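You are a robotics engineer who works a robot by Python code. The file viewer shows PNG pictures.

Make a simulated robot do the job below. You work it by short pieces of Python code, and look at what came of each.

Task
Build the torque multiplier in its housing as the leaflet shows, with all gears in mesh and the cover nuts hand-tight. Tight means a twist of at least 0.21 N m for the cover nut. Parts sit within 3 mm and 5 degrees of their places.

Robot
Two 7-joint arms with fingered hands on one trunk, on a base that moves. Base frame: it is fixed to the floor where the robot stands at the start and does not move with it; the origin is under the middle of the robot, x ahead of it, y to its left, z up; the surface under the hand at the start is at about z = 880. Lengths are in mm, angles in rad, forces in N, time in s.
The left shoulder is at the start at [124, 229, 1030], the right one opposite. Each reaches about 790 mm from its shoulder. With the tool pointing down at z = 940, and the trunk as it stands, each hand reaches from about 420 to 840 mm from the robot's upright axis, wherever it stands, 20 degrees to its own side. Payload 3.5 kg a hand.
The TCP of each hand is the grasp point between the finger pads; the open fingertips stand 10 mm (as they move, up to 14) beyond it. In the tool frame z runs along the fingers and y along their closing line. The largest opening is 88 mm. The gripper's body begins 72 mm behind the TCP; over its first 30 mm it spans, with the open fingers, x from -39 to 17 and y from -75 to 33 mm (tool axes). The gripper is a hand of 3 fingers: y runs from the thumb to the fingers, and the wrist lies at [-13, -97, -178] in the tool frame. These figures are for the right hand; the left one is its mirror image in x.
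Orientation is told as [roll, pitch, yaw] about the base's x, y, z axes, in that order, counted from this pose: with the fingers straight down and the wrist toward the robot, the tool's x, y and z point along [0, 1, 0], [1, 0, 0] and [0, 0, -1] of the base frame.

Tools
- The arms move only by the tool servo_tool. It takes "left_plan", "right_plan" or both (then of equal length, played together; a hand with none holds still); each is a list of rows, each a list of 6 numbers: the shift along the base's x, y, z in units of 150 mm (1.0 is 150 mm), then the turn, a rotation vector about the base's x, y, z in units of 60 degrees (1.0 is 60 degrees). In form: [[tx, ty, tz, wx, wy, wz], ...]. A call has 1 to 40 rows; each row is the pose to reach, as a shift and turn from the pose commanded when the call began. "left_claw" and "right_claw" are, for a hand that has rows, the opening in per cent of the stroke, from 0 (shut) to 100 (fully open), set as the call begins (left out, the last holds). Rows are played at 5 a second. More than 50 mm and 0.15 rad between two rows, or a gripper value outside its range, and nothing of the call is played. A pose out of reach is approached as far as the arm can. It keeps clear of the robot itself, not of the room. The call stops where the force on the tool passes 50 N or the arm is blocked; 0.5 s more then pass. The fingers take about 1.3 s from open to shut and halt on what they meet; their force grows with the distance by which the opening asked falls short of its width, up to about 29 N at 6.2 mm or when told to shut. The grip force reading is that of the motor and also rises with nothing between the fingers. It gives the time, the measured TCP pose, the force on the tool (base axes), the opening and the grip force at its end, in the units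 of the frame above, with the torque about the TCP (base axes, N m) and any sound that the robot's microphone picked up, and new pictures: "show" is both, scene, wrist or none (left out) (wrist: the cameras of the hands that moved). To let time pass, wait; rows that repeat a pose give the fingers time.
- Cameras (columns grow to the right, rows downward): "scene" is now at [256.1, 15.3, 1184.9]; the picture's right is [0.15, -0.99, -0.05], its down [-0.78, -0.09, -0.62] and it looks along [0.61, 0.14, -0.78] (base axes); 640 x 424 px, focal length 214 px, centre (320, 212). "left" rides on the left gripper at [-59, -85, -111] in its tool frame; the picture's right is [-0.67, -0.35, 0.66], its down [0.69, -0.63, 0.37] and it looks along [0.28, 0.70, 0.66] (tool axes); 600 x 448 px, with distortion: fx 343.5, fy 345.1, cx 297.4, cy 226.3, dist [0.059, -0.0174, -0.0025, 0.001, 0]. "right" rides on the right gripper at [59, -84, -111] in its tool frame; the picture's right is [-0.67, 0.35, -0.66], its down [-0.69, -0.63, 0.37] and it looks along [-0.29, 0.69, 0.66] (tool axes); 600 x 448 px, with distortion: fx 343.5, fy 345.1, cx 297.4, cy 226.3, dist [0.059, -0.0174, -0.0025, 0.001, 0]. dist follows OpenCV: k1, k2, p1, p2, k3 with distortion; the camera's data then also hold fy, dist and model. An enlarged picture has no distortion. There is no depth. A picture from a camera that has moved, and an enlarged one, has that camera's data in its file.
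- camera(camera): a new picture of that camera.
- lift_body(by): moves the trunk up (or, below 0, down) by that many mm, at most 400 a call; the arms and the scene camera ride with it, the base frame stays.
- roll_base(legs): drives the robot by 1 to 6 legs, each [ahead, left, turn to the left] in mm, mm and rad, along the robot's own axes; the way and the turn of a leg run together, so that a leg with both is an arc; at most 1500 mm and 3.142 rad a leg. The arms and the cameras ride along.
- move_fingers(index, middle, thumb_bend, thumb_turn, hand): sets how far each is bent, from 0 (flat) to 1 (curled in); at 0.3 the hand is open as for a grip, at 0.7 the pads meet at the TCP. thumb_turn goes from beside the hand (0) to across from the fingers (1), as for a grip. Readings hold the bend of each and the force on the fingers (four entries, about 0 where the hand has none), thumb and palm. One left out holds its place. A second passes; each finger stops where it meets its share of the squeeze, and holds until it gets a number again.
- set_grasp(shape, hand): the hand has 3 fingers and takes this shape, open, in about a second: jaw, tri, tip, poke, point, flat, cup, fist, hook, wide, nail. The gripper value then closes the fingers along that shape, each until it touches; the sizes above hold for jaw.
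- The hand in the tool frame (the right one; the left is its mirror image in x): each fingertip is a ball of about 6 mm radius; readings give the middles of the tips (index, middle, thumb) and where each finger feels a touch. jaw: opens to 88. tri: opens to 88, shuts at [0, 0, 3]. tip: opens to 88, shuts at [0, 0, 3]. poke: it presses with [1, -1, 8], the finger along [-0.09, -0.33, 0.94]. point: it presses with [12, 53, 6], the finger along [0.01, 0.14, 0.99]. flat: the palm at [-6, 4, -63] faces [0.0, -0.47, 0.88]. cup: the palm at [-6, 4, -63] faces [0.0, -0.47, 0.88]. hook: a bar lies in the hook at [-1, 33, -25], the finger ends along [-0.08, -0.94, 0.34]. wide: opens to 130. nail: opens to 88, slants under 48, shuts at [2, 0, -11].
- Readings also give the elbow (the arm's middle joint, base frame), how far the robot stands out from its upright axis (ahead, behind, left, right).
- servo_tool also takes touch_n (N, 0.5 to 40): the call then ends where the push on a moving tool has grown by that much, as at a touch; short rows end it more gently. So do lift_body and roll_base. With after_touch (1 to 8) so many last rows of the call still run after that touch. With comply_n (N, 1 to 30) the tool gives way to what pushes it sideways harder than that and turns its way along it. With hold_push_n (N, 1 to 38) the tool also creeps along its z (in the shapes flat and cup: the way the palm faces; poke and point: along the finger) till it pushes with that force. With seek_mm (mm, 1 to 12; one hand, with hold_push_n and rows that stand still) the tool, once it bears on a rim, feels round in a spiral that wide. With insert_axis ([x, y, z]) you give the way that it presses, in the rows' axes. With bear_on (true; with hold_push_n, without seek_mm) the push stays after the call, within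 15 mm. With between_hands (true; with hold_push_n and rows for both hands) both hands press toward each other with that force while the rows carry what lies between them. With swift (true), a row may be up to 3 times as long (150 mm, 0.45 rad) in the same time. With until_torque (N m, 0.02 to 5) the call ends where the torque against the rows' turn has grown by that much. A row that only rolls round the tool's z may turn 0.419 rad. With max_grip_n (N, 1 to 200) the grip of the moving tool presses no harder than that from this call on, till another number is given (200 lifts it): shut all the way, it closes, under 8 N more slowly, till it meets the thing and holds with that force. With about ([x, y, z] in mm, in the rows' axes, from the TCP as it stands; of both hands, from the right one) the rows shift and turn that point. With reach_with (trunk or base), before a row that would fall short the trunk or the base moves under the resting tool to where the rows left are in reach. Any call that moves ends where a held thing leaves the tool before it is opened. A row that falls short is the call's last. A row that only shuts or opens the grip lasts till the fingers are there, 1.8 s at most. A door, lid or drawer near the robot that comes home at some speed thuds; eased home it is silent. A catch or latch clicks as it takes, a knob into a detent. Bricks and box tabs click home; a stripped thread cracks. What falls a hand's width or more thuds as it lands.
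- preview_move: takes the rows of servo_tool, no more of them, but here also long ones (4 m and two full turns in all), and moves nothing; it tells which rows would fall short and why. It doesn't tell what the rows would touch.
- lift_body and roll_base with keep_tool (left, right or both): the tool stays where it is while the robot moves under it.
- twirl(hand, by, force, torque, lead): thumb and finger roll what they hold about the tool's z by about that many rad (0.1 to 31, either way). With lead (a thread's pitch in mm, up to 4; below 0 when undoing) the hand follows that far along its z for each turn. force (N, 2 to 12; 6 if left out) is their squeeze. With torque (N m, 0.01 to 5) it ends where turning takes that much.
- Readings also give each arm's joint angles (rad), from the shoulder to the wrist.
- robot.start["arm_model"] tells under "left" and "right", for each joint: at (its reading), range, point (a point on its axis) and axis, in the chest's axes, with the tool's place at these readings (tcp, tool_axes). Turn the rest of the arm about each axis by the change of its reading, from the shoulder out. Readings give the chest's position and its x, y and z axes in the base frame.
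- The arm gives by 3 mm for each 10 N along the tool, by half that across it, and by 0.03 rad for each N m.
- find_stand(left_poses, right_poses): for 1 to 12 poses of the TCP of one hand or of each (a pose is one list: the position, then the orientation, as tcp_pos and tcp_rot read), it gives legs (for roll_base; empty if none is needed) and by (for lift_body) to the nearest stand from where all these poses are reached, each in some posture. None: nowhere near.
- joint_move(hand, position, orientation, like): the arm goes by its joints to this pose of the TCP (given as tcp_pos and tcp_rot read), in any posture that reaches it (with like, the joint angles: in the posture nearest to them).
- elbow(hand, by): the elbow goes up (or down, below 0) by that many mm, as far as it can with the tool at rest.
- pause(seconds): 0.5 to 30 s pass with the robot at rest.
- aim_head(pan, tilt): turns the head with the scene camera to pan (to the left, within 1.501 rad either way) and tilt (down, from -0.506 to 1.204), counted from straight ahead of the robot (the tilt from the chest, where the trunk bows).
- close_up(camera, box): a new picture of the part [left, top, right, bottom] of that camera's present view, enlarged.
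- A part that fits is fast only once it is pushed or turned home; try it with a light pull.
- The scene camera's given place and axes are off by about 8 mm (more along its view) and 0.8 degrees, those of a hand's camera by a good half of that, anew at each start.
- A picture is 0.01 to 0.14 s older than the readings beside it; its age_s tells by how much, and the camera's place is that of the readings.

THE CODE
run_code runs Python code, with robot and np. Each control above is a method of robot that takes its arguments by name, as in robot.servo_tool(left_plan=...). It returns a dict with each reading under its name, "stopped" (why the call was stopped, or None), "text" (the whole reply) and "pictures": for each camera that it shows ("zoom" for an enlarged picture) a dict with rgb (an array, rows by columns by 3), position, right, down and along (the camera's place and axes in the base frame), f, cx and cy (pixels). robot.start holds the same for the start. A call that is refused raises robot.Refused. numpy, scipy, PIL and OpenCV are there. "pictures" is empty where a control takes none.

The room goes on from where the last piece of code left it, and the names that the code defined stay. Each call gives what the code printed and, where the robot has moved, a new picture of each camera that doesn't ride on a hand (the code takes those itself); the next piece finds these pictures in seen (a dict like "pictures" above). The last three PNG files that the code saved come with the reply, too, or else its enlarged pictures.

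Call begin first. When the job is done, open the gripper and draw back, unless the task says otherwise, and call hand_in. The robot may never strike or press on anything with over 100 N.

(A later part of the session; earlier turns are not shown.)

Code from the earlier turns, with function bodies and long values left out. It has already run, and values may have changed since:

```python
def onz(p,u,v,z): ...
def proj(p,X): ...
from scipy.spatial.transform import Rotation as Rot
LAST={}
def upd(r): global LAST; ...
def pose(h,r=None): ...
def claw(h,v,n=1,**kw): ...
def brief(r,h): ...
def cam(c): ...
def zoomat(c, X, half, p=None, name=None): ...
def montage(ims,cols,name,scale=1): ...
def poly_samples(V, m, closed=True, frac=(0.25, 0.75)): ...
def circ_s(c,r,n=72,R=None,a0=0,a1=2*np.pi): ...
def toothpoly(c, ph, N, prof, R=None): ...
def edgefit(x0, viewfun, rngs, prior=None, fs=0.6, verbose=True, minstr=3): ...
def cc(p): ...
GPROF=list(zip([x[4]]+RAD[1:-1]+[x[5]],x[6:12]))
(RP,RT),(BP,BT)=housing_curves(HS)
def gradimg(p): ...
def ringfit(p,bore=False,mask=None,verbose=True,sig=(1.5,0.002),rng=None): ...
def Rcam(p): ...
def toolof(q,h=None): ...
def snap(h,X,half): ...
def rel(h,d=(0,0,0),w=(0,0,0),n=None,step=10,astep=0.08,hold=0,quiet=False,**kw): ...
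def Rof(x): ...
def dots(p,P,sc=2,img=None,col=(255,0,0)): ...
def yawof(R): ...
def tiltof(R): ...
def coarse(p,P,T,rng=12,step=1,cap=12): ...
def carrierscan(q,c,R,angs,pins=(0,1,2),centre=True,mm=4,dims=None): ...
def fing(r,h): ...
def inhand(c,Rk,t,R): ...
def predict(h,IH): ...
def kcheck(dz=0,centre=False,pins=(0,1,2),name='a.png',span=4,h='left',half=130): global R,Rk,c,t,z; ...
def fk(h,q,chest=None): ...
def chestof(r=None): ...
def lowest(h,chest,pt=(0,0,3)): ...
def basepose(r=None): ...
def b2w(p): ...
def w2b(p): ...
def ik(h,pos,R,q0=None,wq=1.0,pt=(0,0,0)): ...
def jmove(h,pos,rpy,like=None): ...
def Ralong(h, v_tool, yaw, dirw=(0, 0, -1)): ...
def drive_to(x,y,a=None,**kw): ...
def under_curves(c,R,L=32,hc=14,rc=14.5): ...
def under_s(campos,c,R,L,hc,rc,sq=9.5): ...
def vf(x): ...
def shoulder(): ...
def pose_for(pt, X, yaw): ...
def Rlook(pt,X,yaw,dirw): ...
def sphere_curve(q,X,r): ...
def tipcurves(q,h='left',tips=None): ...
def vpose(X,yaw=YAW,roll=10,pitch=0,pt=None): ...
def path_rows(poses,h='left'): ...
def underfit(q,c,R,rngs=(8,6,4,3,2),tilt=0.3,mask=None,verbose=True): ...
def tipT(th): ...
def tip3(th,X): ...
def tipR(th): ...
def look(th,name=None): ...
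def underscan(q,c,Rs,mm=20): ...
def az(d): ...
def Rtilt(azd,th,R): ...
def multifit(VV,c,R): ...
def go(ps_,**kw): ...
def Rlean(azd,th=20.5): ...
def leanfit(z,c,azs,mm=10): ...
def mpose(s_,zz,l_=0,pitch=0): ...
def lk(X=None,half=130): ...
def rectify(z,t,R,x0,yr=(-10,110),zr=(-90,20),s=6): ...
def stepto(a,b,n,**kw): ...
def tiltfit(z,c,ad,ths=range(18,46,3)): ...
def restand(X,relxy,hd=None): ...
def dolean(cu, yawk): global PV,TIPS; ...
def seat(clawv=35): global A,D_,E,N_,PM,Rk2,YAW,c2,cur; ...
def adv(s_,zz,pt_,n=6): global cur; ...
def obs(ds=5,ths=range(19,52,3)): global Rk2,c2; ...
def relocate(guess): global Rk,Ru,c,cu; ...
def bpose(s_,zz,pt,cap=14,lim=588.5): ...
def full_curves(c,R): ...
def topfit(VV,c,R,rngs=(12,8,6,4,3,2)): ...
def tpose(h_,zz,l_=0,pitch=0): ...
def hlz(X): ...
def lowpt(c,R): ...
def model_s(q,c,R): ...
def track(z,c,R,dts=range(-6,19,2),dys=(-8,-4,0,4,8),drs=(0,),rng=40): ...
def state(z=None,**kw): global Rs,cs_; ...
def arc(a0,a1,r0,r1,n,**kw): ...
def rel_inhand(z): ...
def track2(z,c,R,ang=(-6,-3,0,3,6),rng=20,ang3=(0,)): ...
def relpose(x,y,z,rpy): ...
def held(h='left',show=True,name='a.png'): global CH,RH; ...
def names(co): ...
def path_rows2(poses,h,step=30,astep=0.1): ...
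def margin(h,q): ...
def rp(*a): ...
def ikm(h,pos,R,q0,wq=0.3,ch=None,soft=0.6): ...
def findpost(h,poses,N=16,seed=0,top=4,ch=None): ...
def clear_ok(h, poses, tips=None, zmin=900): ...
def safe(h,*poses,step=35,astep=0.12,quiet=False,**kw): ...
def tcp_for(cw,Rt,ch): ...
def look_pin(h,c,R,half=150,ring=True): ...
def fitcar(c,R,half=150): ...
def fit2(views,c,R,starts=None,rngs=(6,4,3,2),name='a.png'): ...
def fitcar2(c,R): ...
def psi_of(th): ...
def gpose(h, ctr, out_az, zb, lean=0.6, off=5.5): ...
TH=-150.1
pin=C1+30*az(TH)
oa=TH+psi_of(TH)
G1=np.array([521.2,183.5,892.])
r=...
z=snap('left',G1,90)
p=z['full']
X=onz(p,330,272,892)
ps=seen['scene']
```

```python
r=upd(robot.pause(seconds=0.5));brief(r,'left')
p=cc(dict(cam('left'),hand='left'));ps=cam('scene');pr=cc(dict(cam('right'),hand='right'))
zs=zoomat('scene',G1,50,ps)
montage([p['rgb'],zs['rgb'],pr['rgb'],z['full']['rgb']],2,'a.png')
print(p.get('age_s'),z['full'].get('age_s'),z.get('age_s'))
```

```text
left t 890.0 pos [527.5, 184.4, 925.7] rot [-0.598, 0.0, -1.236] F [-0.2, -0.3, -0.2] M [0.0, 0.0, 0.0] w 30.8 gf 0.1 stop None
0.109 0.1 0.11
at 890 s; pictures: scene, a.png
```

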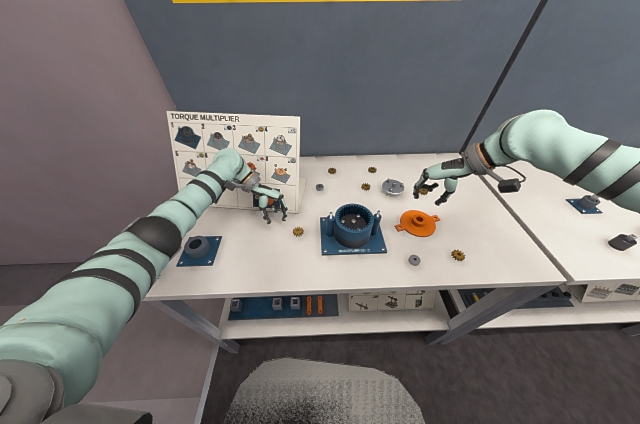

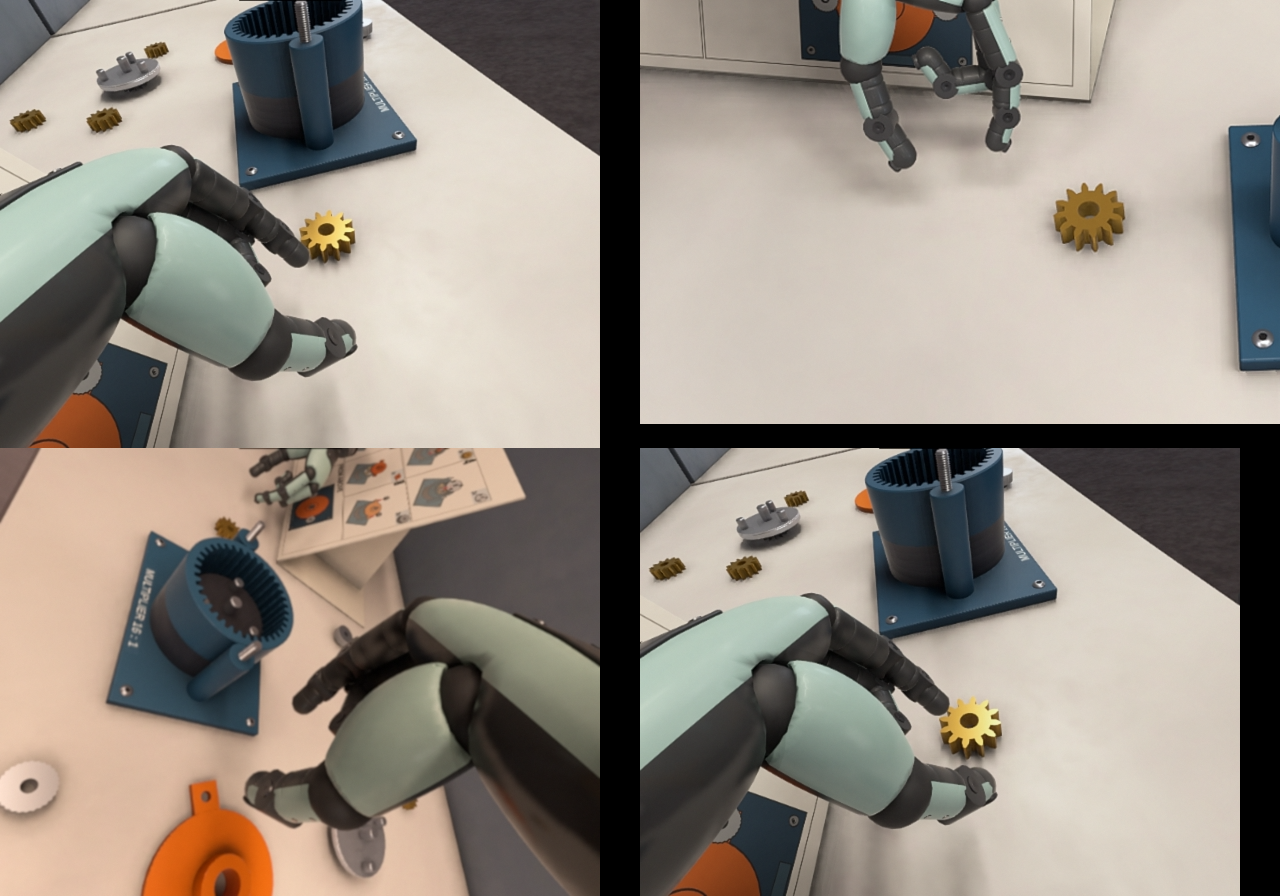

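```python
GP=[(float(a),float(b)) for a,b in GPROF]
_V=toothpoly([0,0,0],0,12,GP)
_P,_T=poly_samples(_V,1)
_Pb,_Tb=circ_s([0,0,0],5.25,20)
GS=np.vstack([_P,_Pb]);GT=np.vstack([_T,_Tb])
def Rz(deg): return Rot.from_euler('z',deg,degrees=True).as_matrix()
def gear_s(c,R): return c+GS@R.T,GT@R.T
def gearfit(views,c,R=None,mm=6,tilt=0.002,sigz=0.3,scan=range(-15,15,3),name='a.png',rngs=(5,4,3,2,2),verbose=True):
    # c: middle of the top face; R[:,0] points along a tooth
    c=np.array(c,float);R=np.eye(3) if R is None else R;q=views[0];best=(-1,)
    depth=(c-q['position'])@q['along']
    for a in scan:
        Ra=R@Rz(a);d,sc=coarse(q,*gear_s(c,Ra),rng=int(mm*q['f']/depth),step=2,cap=10)
        if sc>best[0]: best=(sc,c+d,Ra)
    _,c1,R1=best
    v=c1-q['position'];c1=q['position']+v*(c[2]-q['position'][2])/v[2]
    def RR(x): return Rot.from_rotvec(x[3:6]).as_matrix()@R1
    def vf(x): return [(q,*gear_s(x[:3],RR(x)),0) for q in views]
    x,s=edgefit(np.r_[c1,0,0,0],vf,rngs,lambda x:np.r_[(x[2]-c[2])/sigz,x[3:5]/tilt],minstr=2.5,verbose=verbose)
    if name: montage([dots(q,gear_s(x[:3],RR(x))[0],1.3) for q in views],2,name)
    return x[:3],RR(x)
def phase(R): return np.degrees(np.arctan2(R[1,0],R[0,0]))
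X=onz(p,326,229,892);print(X)
z=snap('left',X,60)
g,Rg=gearfit([z],X,sigz=3);print(g,phase(Rg),(phase(Rg)+41+15)%30-15)
```

```text
[518.49 119.04 892.  ]
n 163 median px 0.16 inl 0.99
[518.47 119.81 892.58] -11.930025491116346 -0.9300254911163464
at 890 s; pictures: a.png
```

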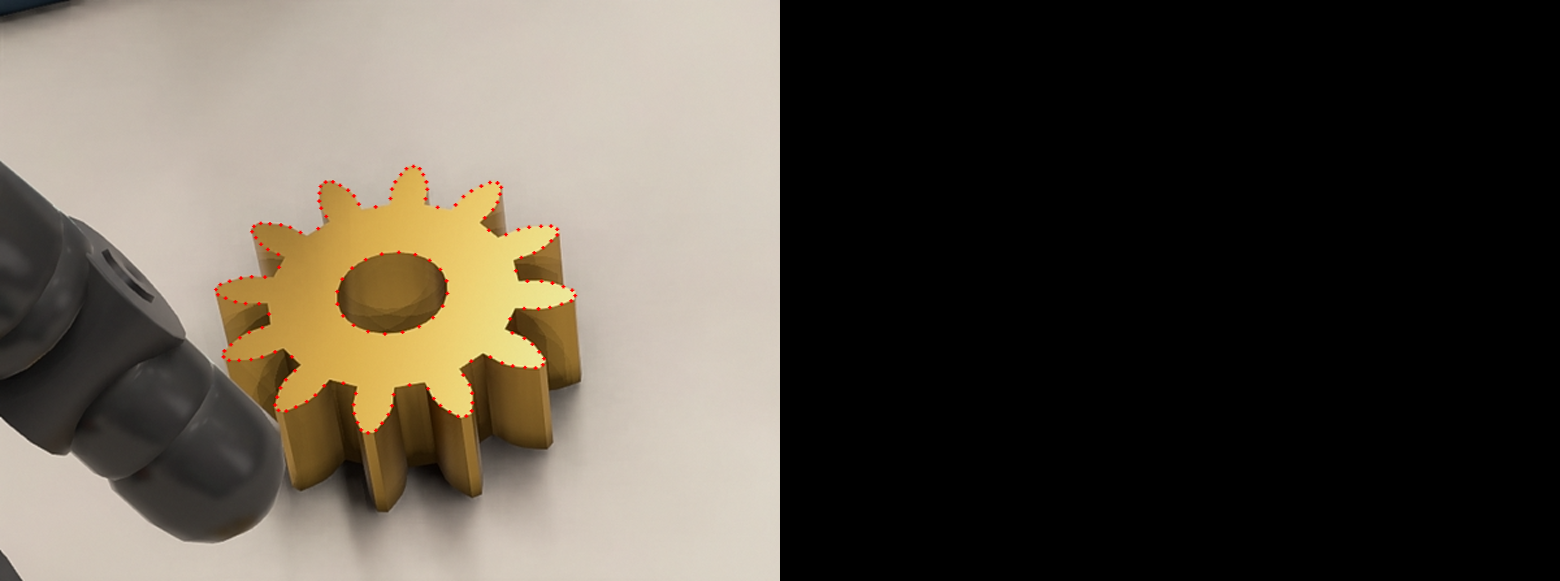

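```python
def align(h,getter,target,iters=3,tol=0.4,ztol=0.7,name='a.png',**kw):
    # getter() -> (feature point, tool pos, tool R) in one picture's frame; target(feature)-> wanted tool pos, R
    for it in range(iters+1):
        feat,t,Rt=getter()
        pos,R=target(feat)
        d=pos-t;w=Rot.from_matrix(R@Rt.T).as_rotvec()
        print(' err',d,np.degrees(w))
        if (np.linalg.norm(d[:2])<tol and abs(d[2])<ztol and np.linalg.norm(w)<0.012) or it==iters: break
        r=rel(h,d,w,n=max(2,int(np.ceil(np.linalg.norm(d)/4))),hold=1,quiet=True,**kw)
        if r['stopped']: brief(r,h);break
    return feat
def pick_align(h,g,Rg,oa0,zb,lean=0.6,**kw):
    S={'g':g,'R':Rg}
    def getter():
        z=snap(h,S['g'],70)
        S['g'],S['R']=gearfit([z],S['g'],S['R'],mm=4,scan=(-3,0,3),sigz=2,verbose=False)
        t,Rt=toolof(z['full']);return (S['g'],S['R']),t,Rt
    def target(f):
        ph=phase(f[1]);oa=oa0+((ph-oa0+15)%30-15)
        return gpose(h,f[0],oa,f[0][2]+zb,lean)
    return align(h,getter,target,**kw)
r=claw('left',46,n=1);print(r['left_fingertips'])
r=safe('left',gpose('left',g,-161.9,912),step=15)
g,Rg=pick_align('left',g,Rg,-162,12,iters=1)
g,Rg=pick_align('left',g,Rg,-162,-3,touch_n=2);print(g,phase(Rg));fing(LAST,'left')
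```

```text
[[-0.4, 25.6, 3.1], [7.6, -2.6, -39.7], [-0.1, -27.1, 3.2]]
left t 893.0 pos [524.6, 120.7, 911.8] rot [-0.601, 0.003, -1.254] F [-0.7, -0.1, 0.7] M [-0.03, 0.01, 0.0] w 37.9 gf 0.1 stop None
  q [1.035, 0.466, -0.592, 0.778, 2.316, -1.909, -0.164]
 err [ 1.14  0.67 -6.16] [-0.18 -0.15  0.02]
 err [ 0.39 -0.02 -0.45] [-0.09 -0.05 -0.03]
 err [  0.39  -0.01 -15.42] [-0.09 -0.05 -0.02]
 err [-0.46 -0.05 -0.95] [ 0.02 -0.1   0.  ]
 err [-0.23 -0.42  0.65] [-0.04  0.03 -0.02]
 err [0.24 0.18 0.44] [-0.11 -0.15  0.01]
[517.3  119.81 893.01] -11.825938690551189
  tips [[-0.4, 25.6, 3.1], [7.6, -2.6, -39.7], [-0.1, -27.1, 3.2]] ff [0.1, 0.0, 0.0, 0.0, 0.0, 0.0] touch None
at 897 s; pictures: scene, a.png
```

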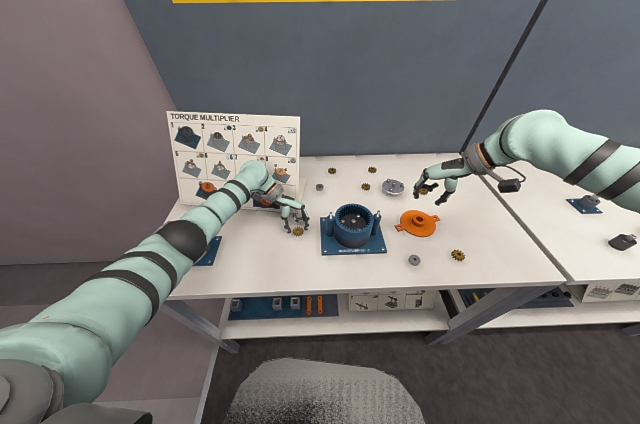

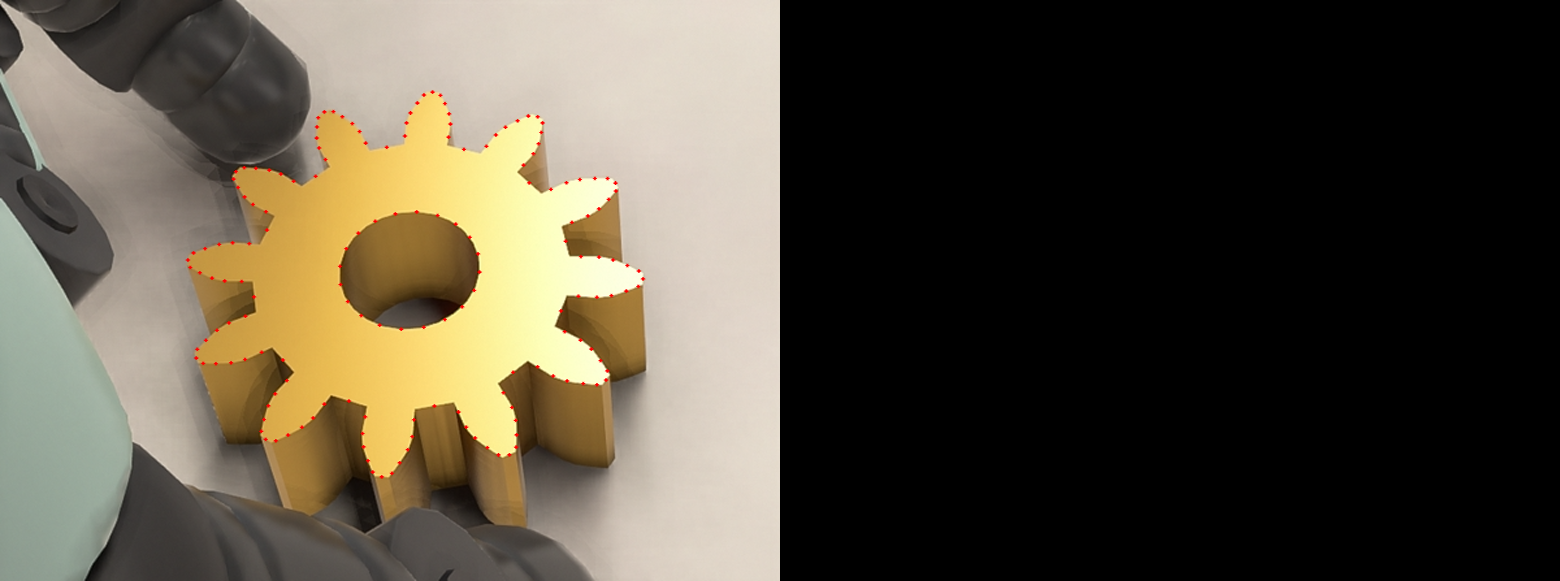

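```python
def gear_inhand(h,GH,RGH,ring=False,name='a.png',mm=3,scan=(-6,-3,0,3,6),half=70):
    t,Rt=pose(h)
    z=snap(h,t+Rt@GH,half);t,Rt=toolof(z['full'])
    g,Rg=gearfit([z],t+Rt@GH,Rt@RGH,mm=mm,scan=scan,sigz=3,tilt=0.1,name=name,rngs=(7,5,4,3,2,2))
    GH,RGH=Rt.T@(g-t),Rt.T@Rg
    print('t',LAST['clock'],'in hand',GH,'normal(world)',Rg[:,2].round(3)*100,'phase %.1f'%phase(Rg))
    return GH,RGH
t,Rt=pose('left');z=snap('left',g,70);t,Rt=toolof(z['full']);GH,RGH=Rt.T@(g-t),Rt.T@Rg;print(GH)
r=claw('left',0,n=5,max_grip_n=5);brief(r,'left');fing(r,'left')
GH,RGH=gear_inhand('left',GH,RGH,name='b.png')
r=rel('left',[0,0,10],n=3);fing(r,'left')
GH,RGH=gear_inhand('left',GH,RGH)
```

```text
[-6.24 -0.1   2.61]
left t 898.3 pos [525.8, 122.7, 890.4] rot [-0.599, 0.001, -1.255] F [0.3, 0.3, 0.3] M [-0.02, 0.01, -0.02] w 24.8 gf 5.1 stop None
  tips [[0.1, 19.0, 3.1], [7.2, -3.3, -46.8], [0.7, -17.9, 2.2]] ff [5.8, 0.0, 0.1, 0.1, 5.8, 0.1] touch [[0.7, 15.7, 3.1], None, [-0.3, -15.2, 2.0]]
n 152 median px 0.21 inl 0.99
t 898.3 in hand [-6.33  0.1   2.36] normal(world) [ -0.7  -1.  100. ] phase -11.8
left t 899.3 pos [526.2, 121.7, 900.9] rot [-0.602, -0.006, -1.252] F [-0.5, -0.7, -1.4] M [0.01, -0.02, -0.01] w 24.8 gf 4.4 stop None
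  tips [[0.1, 19.0, 3.1], [7.2, -3.3, -46.8], [0.7, -17.9, 2.2]] ff [5.8, 0.0, 0.1, 0.0, 5.9, 0.0] touch [[-0.4, 15.8, 3.1], None, [0.5, -15.0, 2.1]]
n 151 median px 0.23 inl 0.99
t 899.3 in hand [-6.31  0.12  2.51] normal(world) [ -2.9  -1.2 100. ] phase -11.6
at 899 s; pictures: scene, b.png, a.png
```

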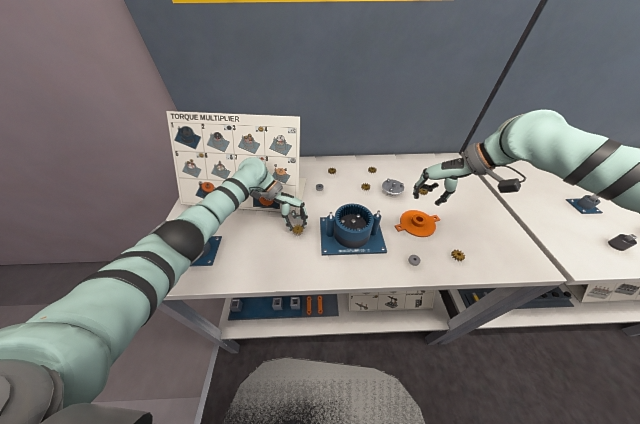

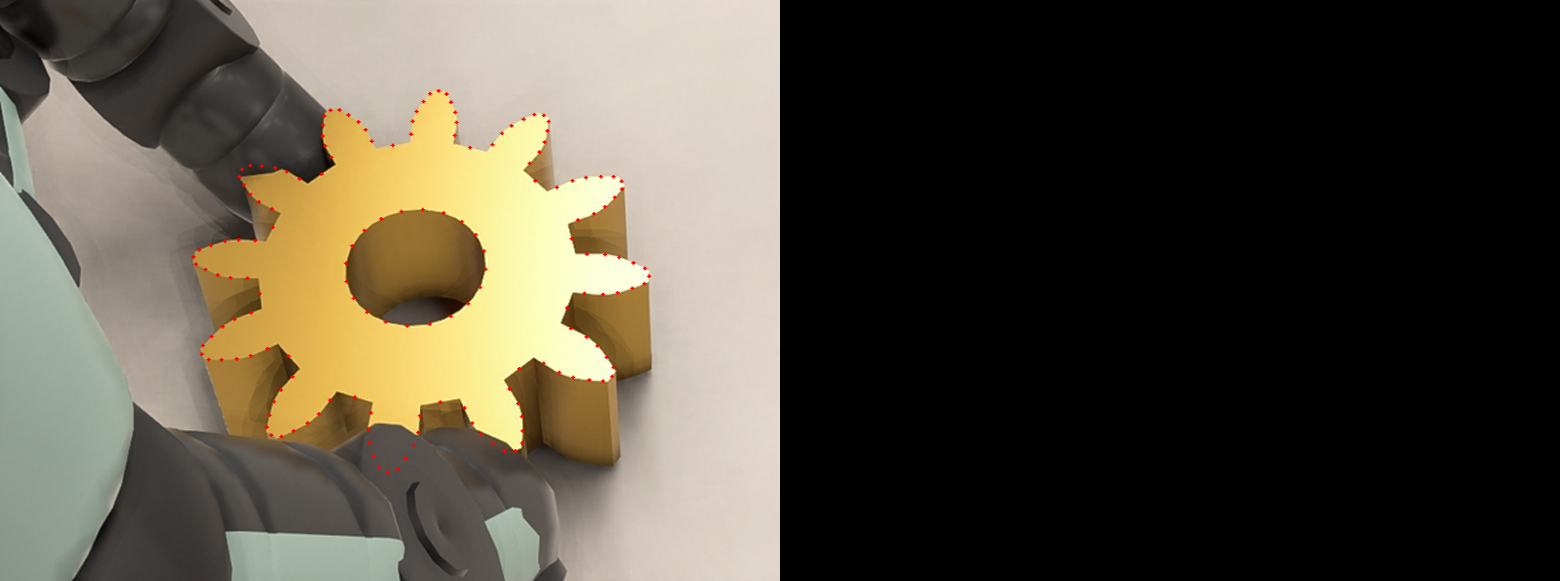

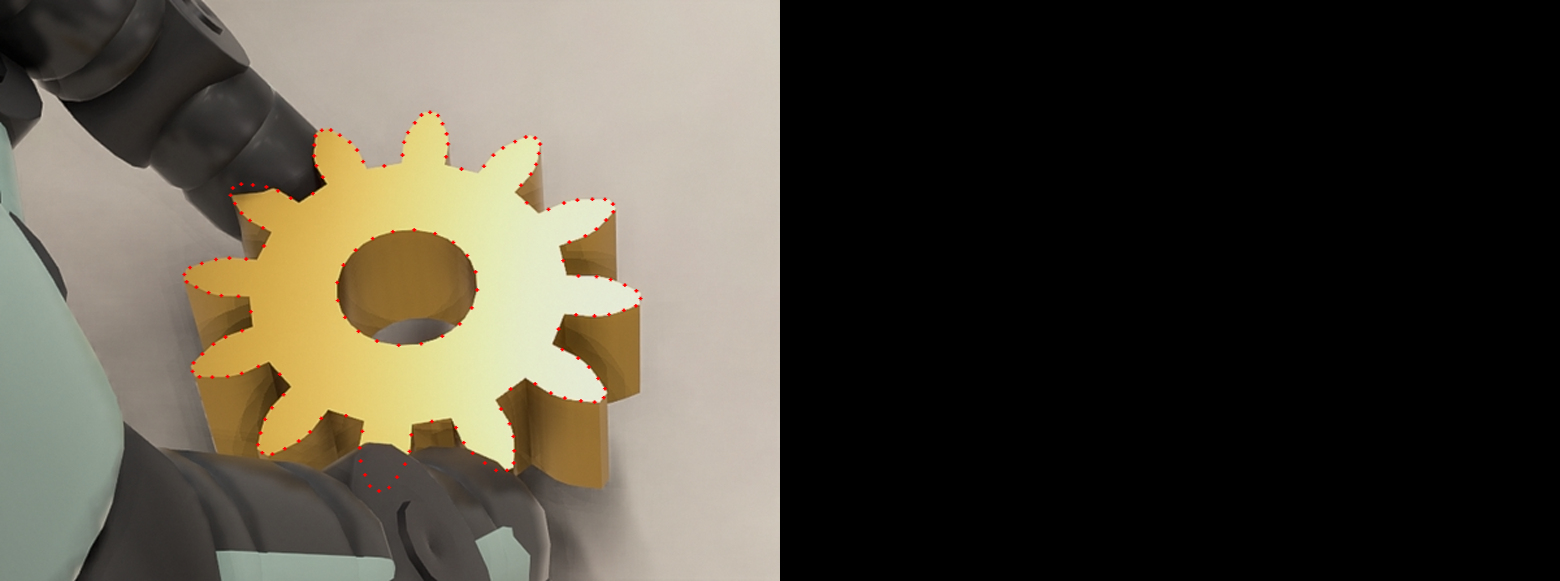

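```python
def reindex(h,RGH,oa):
    t,Rt=pose(h);ph=phase(Rt@RGH);k=np.round((oa-ph)/30);return RGH@Rz(30*k)
def tool_for(G,oa,GH,RGH):
    Rt=Rz(oa)@RGH.T;return np.array(G,float)-Rt@GH,Rt
RGH=reindex('left',RGH,-162)
def at(p,z): return np.array([p[0],p[1],z],float)
t,Rt=pose('left')
tgt=pin-5.5*az(TH)
r=rel('left',[0,0,15],n=2,quiet=True)
r=safe('left',(at(t,1030)+[-10,10,0],Rt),tool_for(at(tgt,1030),oa,GH,RGH),tool_for(at(tgt,1012),oa,GH,RGH),step=25)
def gear_in_ring(h,GH,RGH,half=130,name='a.png',verbose=True,views2=None):
    t,Rt=pose(h)
    z=snap(h,t+Rt@GH,half);q,x=ringfit(z,rng=14,verbose=False);t,Rt=toolof(q)
    g,Rg=gearfit([q]+(views2 or []),t+Rt@GH,Rt@RGH,mm=2.5,scan=(-4,-2,0,2,4),sigz=3,tilt=0.1,name=None,rngs=(5,4,3,2,2),verbose=False)
    if name: montage([dots(v,np.vstack([gear_s(g,Rg)[0],RP]),1.5) for v in [q]+(views2 or [])],2,name)
    if verbose: print('t',LAST['clock'],'gear',g,'n%',Rg[:2,2].round(3)*100,'phase %.1f'%phase(Rg),'in hand',Rt.T@(g-t),'ringshift',x[:3])
    return g,Rg,t,Rt,q
r=rel('left',[0,0,-25],step=6,touch_n=1.5)
g,Rg,t,Rt,q=gear_in_ring('left',GH,RGH);print(g-tgt,oa)
GH,RGH=Rt.T@(g-t),Rt.T@Rg
```

```text
left t 903.2 pos [510.3, -55.2, 1011.3] rot [-0.631, 0.0, -1.15] F [-0.8, 0.4, -1.0] M [0.0, 0.04, 0.01] w 24.8 gf 4.5 stop None
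  q [1.189, 0.298, -0.674, 1.025, 2.157, -1.63, 0.25]
left t 905.2 pos [509.9, -55.6, 984.9] rot [-0.631, 0.0, -1.15] F [-0.2, 0.4, -0.7] M [0.0, 0.02, 0.01] w 22.2 gf 5.3 stop None
t 905.2 gear [503.27 -58.1  986.67] n% [-1.1 -2.1] phase -156.4 in hand [-6.13 -0.23  2.48] ringshift [-0.52 -0.6  -0.4 ]
[-1.41 -0.18 53.36] -155.7228644890958
at 905 s; pictures: scene, a.png
```

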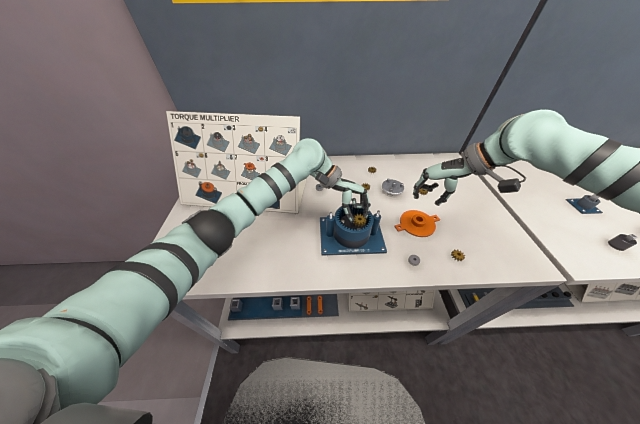

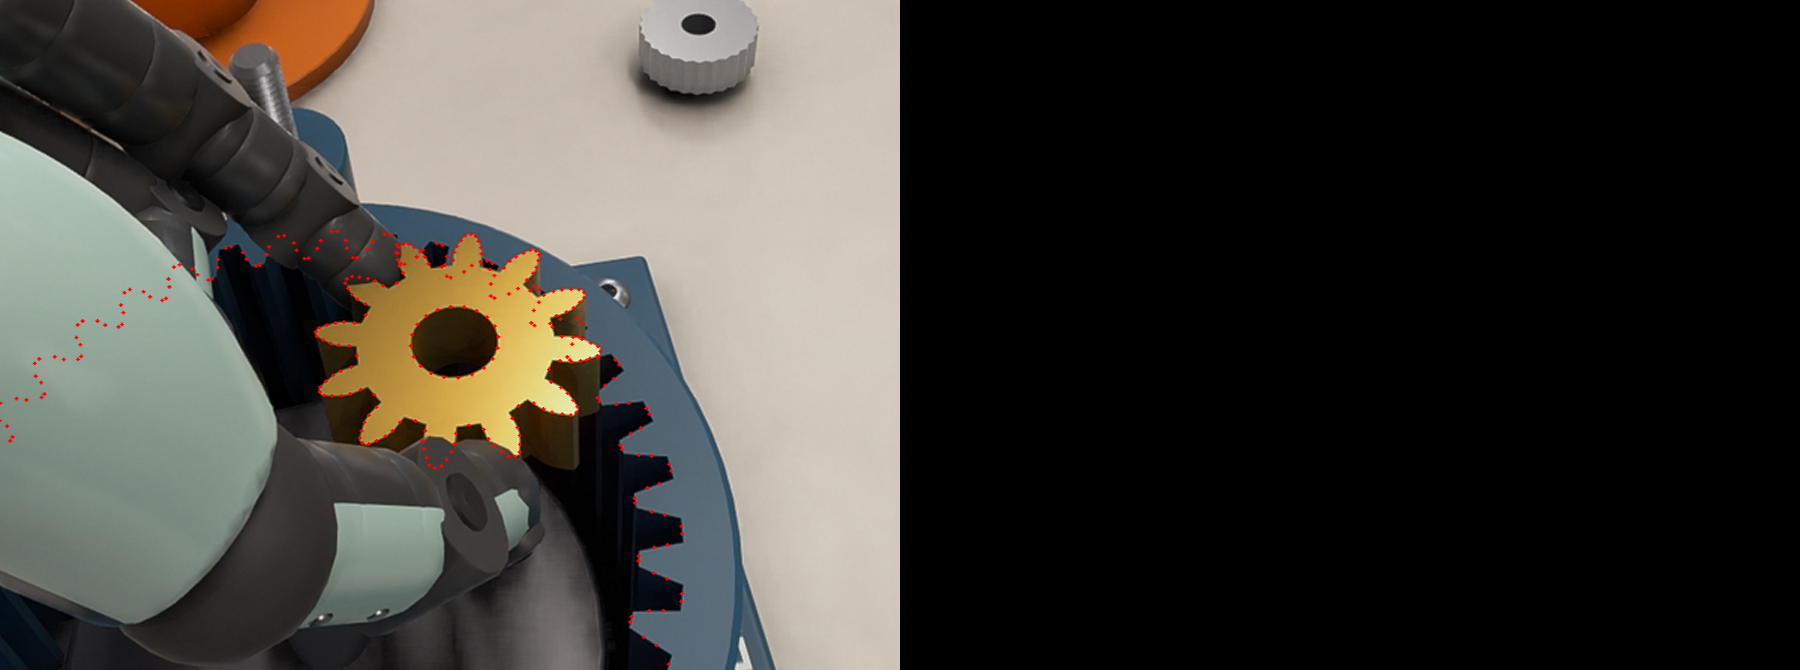

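```python
def place_align(h,G,oa,iters=2,tol=0.35,ztol=0.8,tiltgain=1.0,**kw):
    global GH,RGH
    for it in range(iters+1):
        g,Rg,t,Rt,q=gear_in_ring(h,GH,RGH)
        GH,RGH=Rt.T@(g-t),Rt.T@Rg
        d=np.array(G)-g;w=Rot.from_matrix(Rz(oa)@Rg.T).as_rotvec();w[:2]*=tiltgain
        print('   err',d,np.degrees(w))
        if (np.linalg.norm(d[:2])<tol and abs(d[2])<ztol and abs(w[2])<0.02 and np.linalg.norm(w[:2])<0.025) or it==iters: break
        r=rel(h,d,w,n=max(2,int(np.ceil(np.linalg.norm(d)/3.5))),hold=1,quiet=True,about=[float(a) for a in g-t],**kw)
        if r['stopped']: brief(r,h);g,Rg,t,Rt,q=gear_in_ring(h,GH,RGH);break
    return g,Rg
g,Rg=place_align('left',at(tgt,960.5),oa,iters=2,tol=0.6,touch_n=2)
brief(LAST,'left');fing(LAST,'left')
```

```text
t 905.2 gear [503.26 -58.09 986.67] n% [-1.  -2.1] phase -156.4 in hand [-6.13 -0.25  2.46] ringshift [-0.53 -0.63 -0.41]
   err [  1.41   0.17 -26.17] [-1.21  0.58  0.67]
t 907.2 gear [504.78 -57.65 962.02] n% [0.  0.3] phase -156.0 in hand [-6.21 -0.33  2.35] ringshift [-0.42  0.92  1.37]
   err [-0.1  -0.27 -1.52] [ 0.2  -0.02  0.28]
t 908.0 gear [504.23 -58.23 960.97] n% [0.1 0.2] phase -155.5 in hand [-6.18 -0.33  2.35] ringshift [ 0.01  1.08 -0.34]
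   err [ 0.44  0.31 -0.47] [ 0.12 -0.09 -0.21]
left t 908.0 pos [511.4, -55.7, 959.5] rot [-0.648, -0.017, -1.134] F [0.2, 0.6, 0.1] M [-0.02, -0.02, -0.01] w 22.2 gf 5.5 stop None
  tips [[-0.3, 17.9, 3.8], [7.1, -1.1, -47.7], [0.7, -17.9, 2.2]] ff [6.7, 0.0, 0.0, 0.1, 6.3, 0.1] touch [[-0.7, 15.4, 4.5], None, [0.1, -14.9, 1.6]]
at 908 s; pictures: scene, a.png
```

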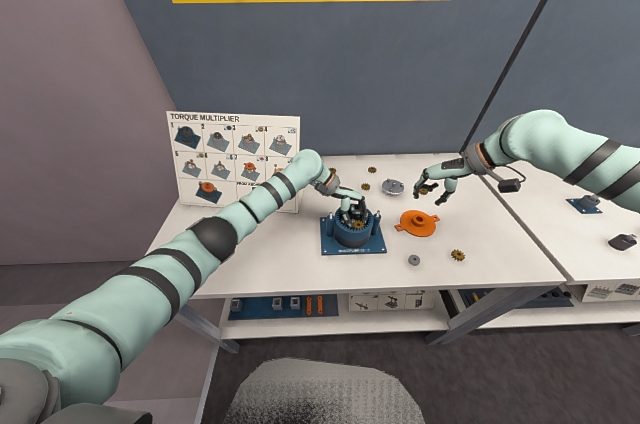

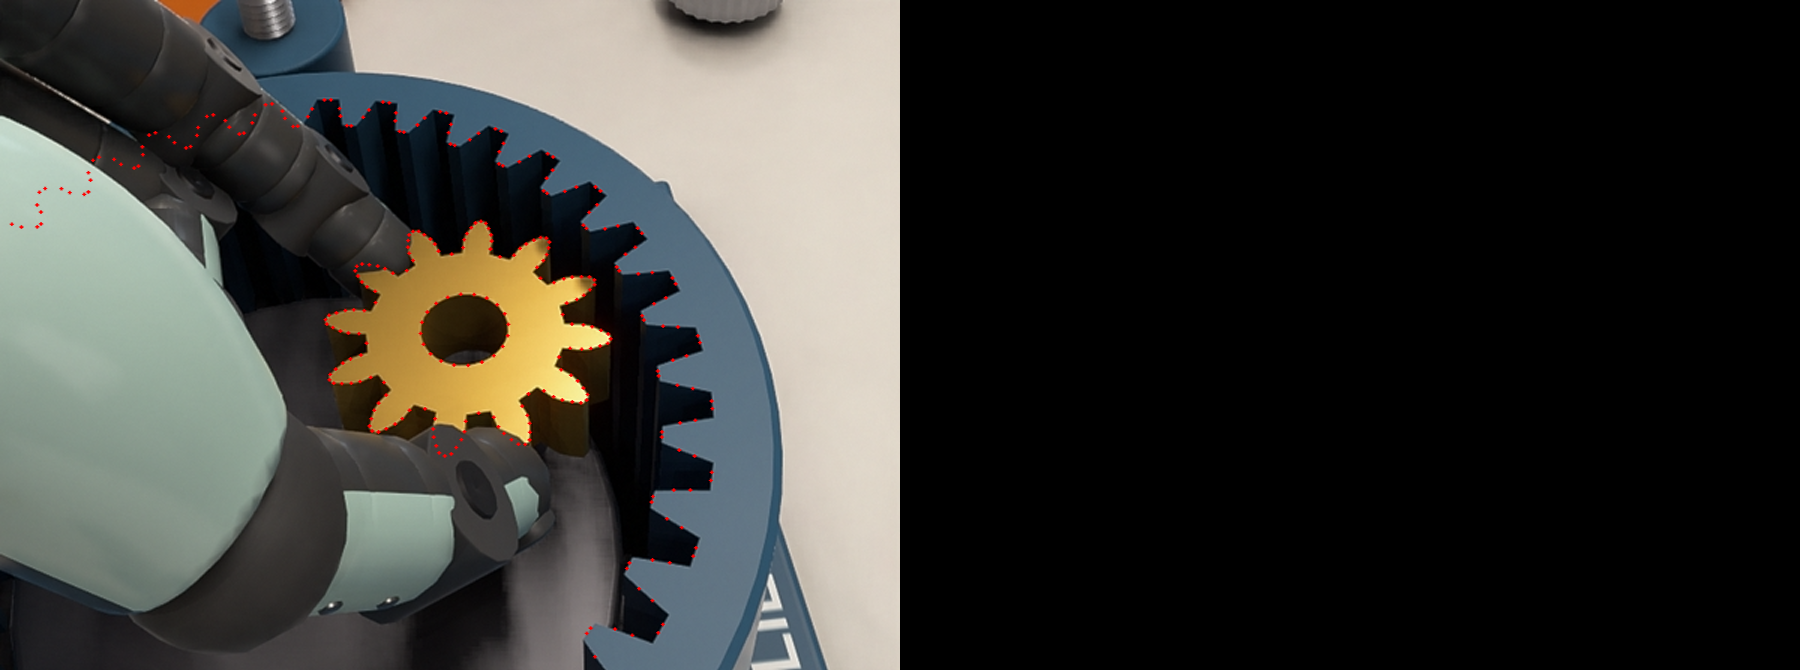

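```python
g,Rg=place_align('left',at(pin,959),oa,iters=3,tol=0.35,touch_n=2.5)
brief(LAST,'left')
r=rel('left',[0,0,-7],n=7,touch_n=2.0);fing(r,'left')
g,Rg,t,Rt,q=gear_in_ring('left',GH,RGH);print(g-pin)
```

```text
t 908.0 gear [504.24 -58.23 960.98] n% [0.1 0.2] phase -155.5 in hand [-6.19 -0.32  2.36] ringshift [ 0.01  1.07 -0.3 ]
   err [-4.33 -2.44 -1.98] [ 0.14 -0.08 -0.21]
t 909.1 gear [499.8  -60.7  958.47] n% [-0.3  0.3] phase -155.7 in hand [-6.14 -0.43  2.39] ringshift [ 0.09 -0.29  0.91]
   err [0.11 0.03 0.53] [0.17 0.17 0.  ]
left t 909.1 pos [505.2, -57.2, 956.3] rot [-0.648, -0.017, -1.134] F [-0.5, 0.4, -1.7] M [0.03, 0.0, -0.02] w 22.2 gf 4.7 stop None
left t 910.8 pos [506.7, -56.7, 948.6] rot [-0.648, -0.017, -1.134] F [0.1, 1.4, -0.8] M [0.0, 0.03, 0.02] w 22.2 gf 4.8 stop None
  tips [[-0.3, 17.9, 3.8], [7.1, -1.1, -47.7], [-0.4, -19.3, 1.8]] ff [6.4, 0.0, 0.1, 0.1, 6.9, 0.1] touch [[-0.1, 14.8, 3.6], None, [0.1, -14.0, 2.0]]
t 910.8 gear [499.73 -60.14 951.3 ] n% [-0.3 -0.4] phase -155.3 in hand [-6.29 -0.66  2.35] ringshift [0.04 0.01 1.43]
[-0.17  0.53 17.99]
at 911 s; pictures: scene, a.png
```

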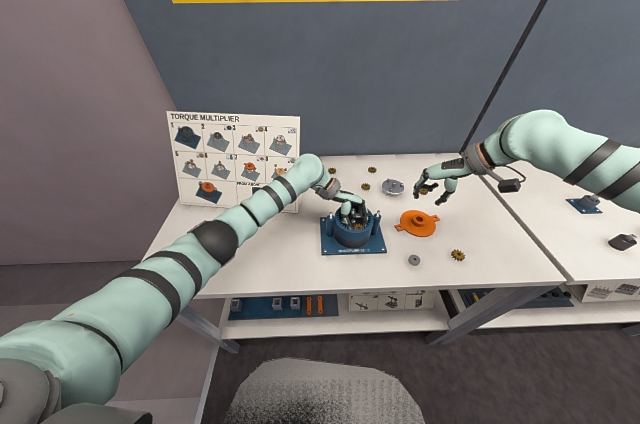

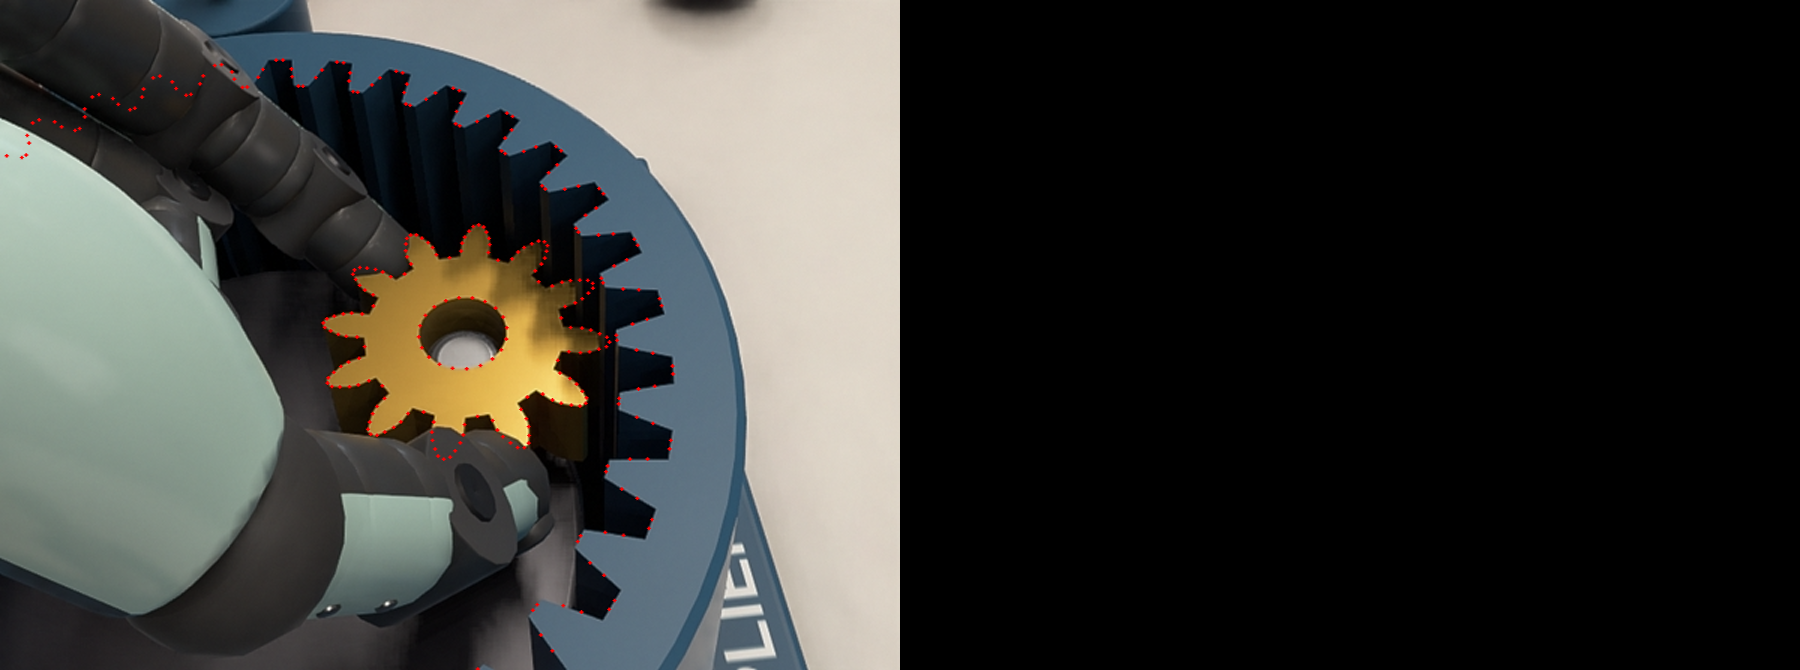

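```python
r=rel('left',[0,0,-4],n=4,touch_n=2.0)
r=claw('left',36,n=3);brief(r,'left');fing(r,'left')
r=rel('left',[0,0,12]-1.5*az(oa),n=4,touch_n=3)
r=rel('left',[0,0,35]-6*az(oa),step=8,touch_n=3)
z=snap('left',at(pin,945),150);q,x=ringfit(z,rng=14)
g,Rg=gearfit([q],at(pin,945.3),Rz(oa),mm=3,scan=(-4,0,4),sigz=3,tilt=0.05);print(g,g-pin,Rg[:,2],phase(Rg))
PL=[(g,Rg)]
```

```text
left t 911.9 pos [506.9, -57.3, 945.9] rot [-0.648, -0.017, -1.134] F [-0.1, 1.2, -0.6] M [0.02, -0.01, -0.04] w 22.2 gf 4.8 stop None
left t 913.5 pos [506.5, -57.7, 944.8] rot [-0.648, -0.017, -1.134] F [0.5, -0.4, 0.6] M [0.0, 0.01, 0.01] w 30.3 gf 0.0 stop None
  tips [[-0.2, 21.9, 4.1], [7.7, -3.5, -40.2], [1.0, -23.1, 3.3]] ff [0.1, 0.0, 0.1, 0.1, 0.1, 0.0] touch None
left t 914.7 pos [508.4, -56.1, 957.8] rot [-0.648, -0.017, -1.134] F [0.2, 0.9, -0.6] M [0.03, 0.02, 0.01] w 30.3 gf 0.1 stop None
left t 916.7 pos [514.1, -54.2, 993.1] rot [-0.647, -0.016, -1.14] F [0.3, -0.6, 0.5] M [0.04, 0.01, -0.01] w 30.3 gf 0.1 stop None
n 159 median px 0.10 inl 1.00
 ring shift [-0.28  1.47 -0.94] turn deg [0.06 0.07 0.43]
n 115 median px 0.29 inl 0.90
[499.77 -60.16 946.47] [-0.14  0.51 13.16] [-0.    0.01  1.  ] -155.64577275618595
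at 917 s; pictures: scene, a.png
```

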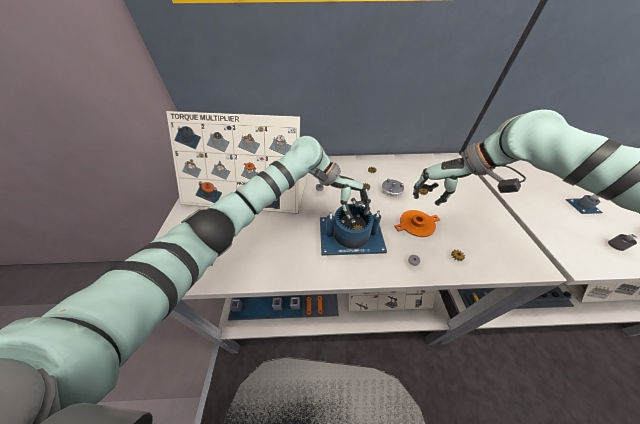

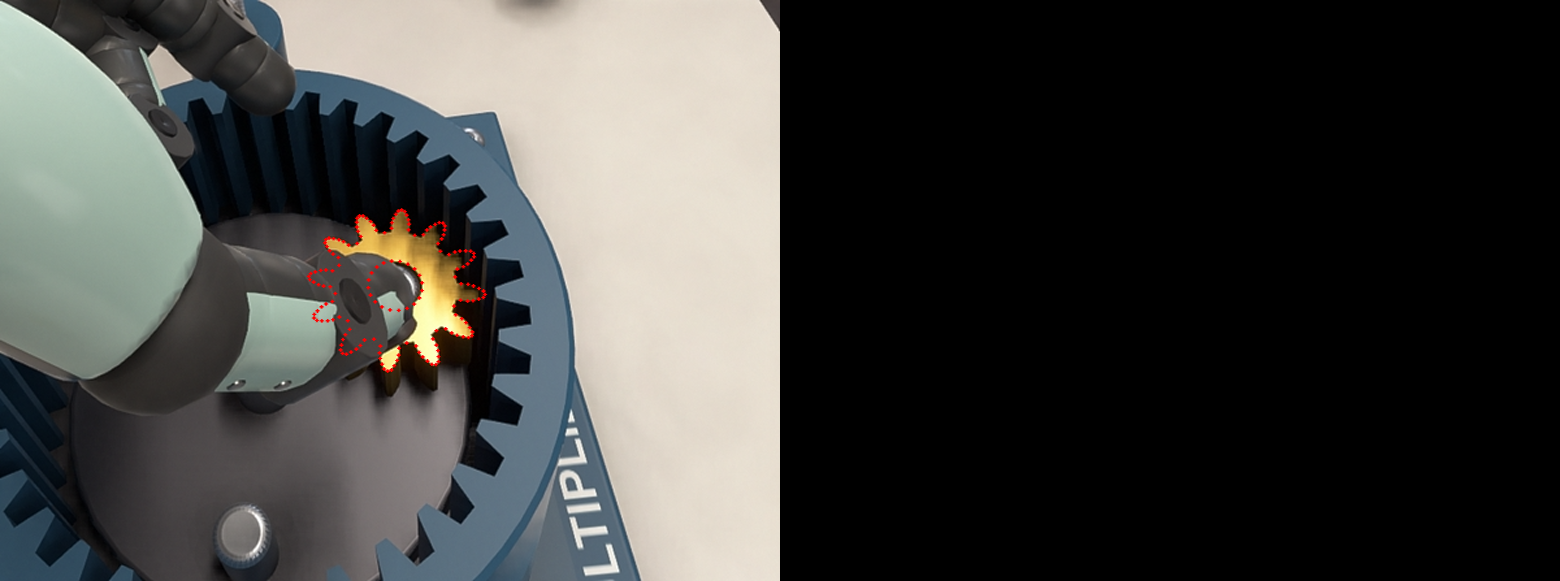

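```python
r=rel('left',[0,0,50],step=20,quiet=True)
r=safe('left',(np.array([480,120,1080.]),rp(-0.3,0,-1.0)),(np.array([450,250,1100.]),rp(0,0,-0.6)))
ps=cam('scene')
print('g6 by head',onz(ps,458,255,886))
G6=np.array([486,-337,892.])
r=claw('right',46,n=1)
r=safe('right',(np.array([500,-300,1040.]),rp(0.3,0,0.5)),gpose('right',G6,84,950))
p=cc(dict(cam('right'),hand='right'));print(proj(p,G6))
montage([p['rgb']],1,'a.png',scale=1.5)
```

```text
left t 920.7 pos [449.8, 249.5, 1098.3] rot [0.001, 0.001, -0.603] F [-0.3, -0.4, 0.3] M [-0.02, -0.01, 0.0] w 30.3 gf 0.1 stop None
  q [0.735, 1.283, -0.302, 2.135, 1.874, -1.58, 0.759]
g6 by head [ 490.07 -341.34  886.  ]
right t 925.1 pos [485.1, -343.8, 951.8] rot [0.604, -0.001, -0.104] F [0.1, -0.6, -0.1] M [0.02, -0.01, 0.05] w 38.1 gf 0.0 stop None
  q [0.836, 1.6, -1.257, 1.84, 1.883, -0.216, 0.56]
[[263.13 347.9 ]]
at 925 s; pictures: scene, a.png
```

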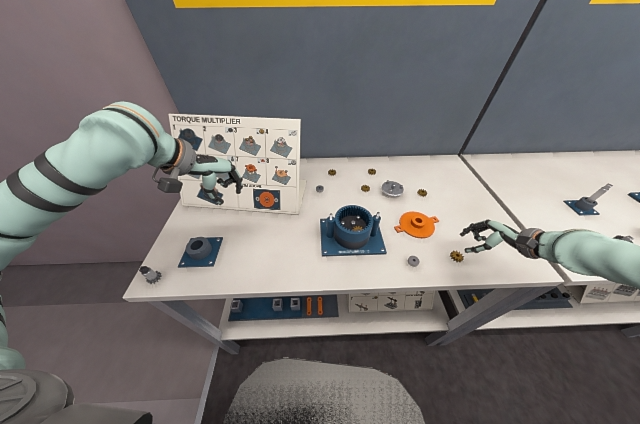

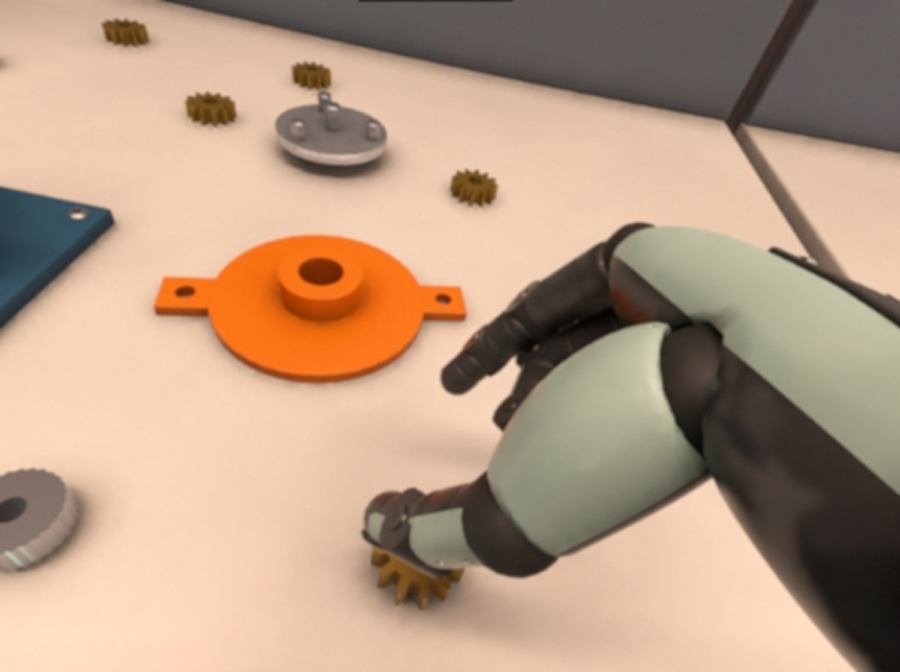

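```python
G6=onz(p,278,368,892);print(G6)
pos,R=gpose('right',G6,84,922)
r=safe('right',(pos-15*R[:,1],R),step=15)
z=snap('right',G6,70)
g,Rg=gearfit([z],G6,mm=8,sigz=2);print(g,phase(Rg))
```

```text
[ 478.21 -348.02  892.  ]
right t 926.3 pos [465.5, -353.3, 924.9] rot [0.595, -0.004, -0.104] F [-1.3, -0.4, -0.6] M [-0.01, -0.03, 0.02] w 38.1 gf 0.1 stop None
  q [0.712, 1.607, -1.22, 1.855, 1.916, -0.141, 0.431]
n 156 median px 0.19 inl 0.98
[ 480.06 -350.    893.02] -7.969561685095112
at 926 s; pictures: scene, a.png
```

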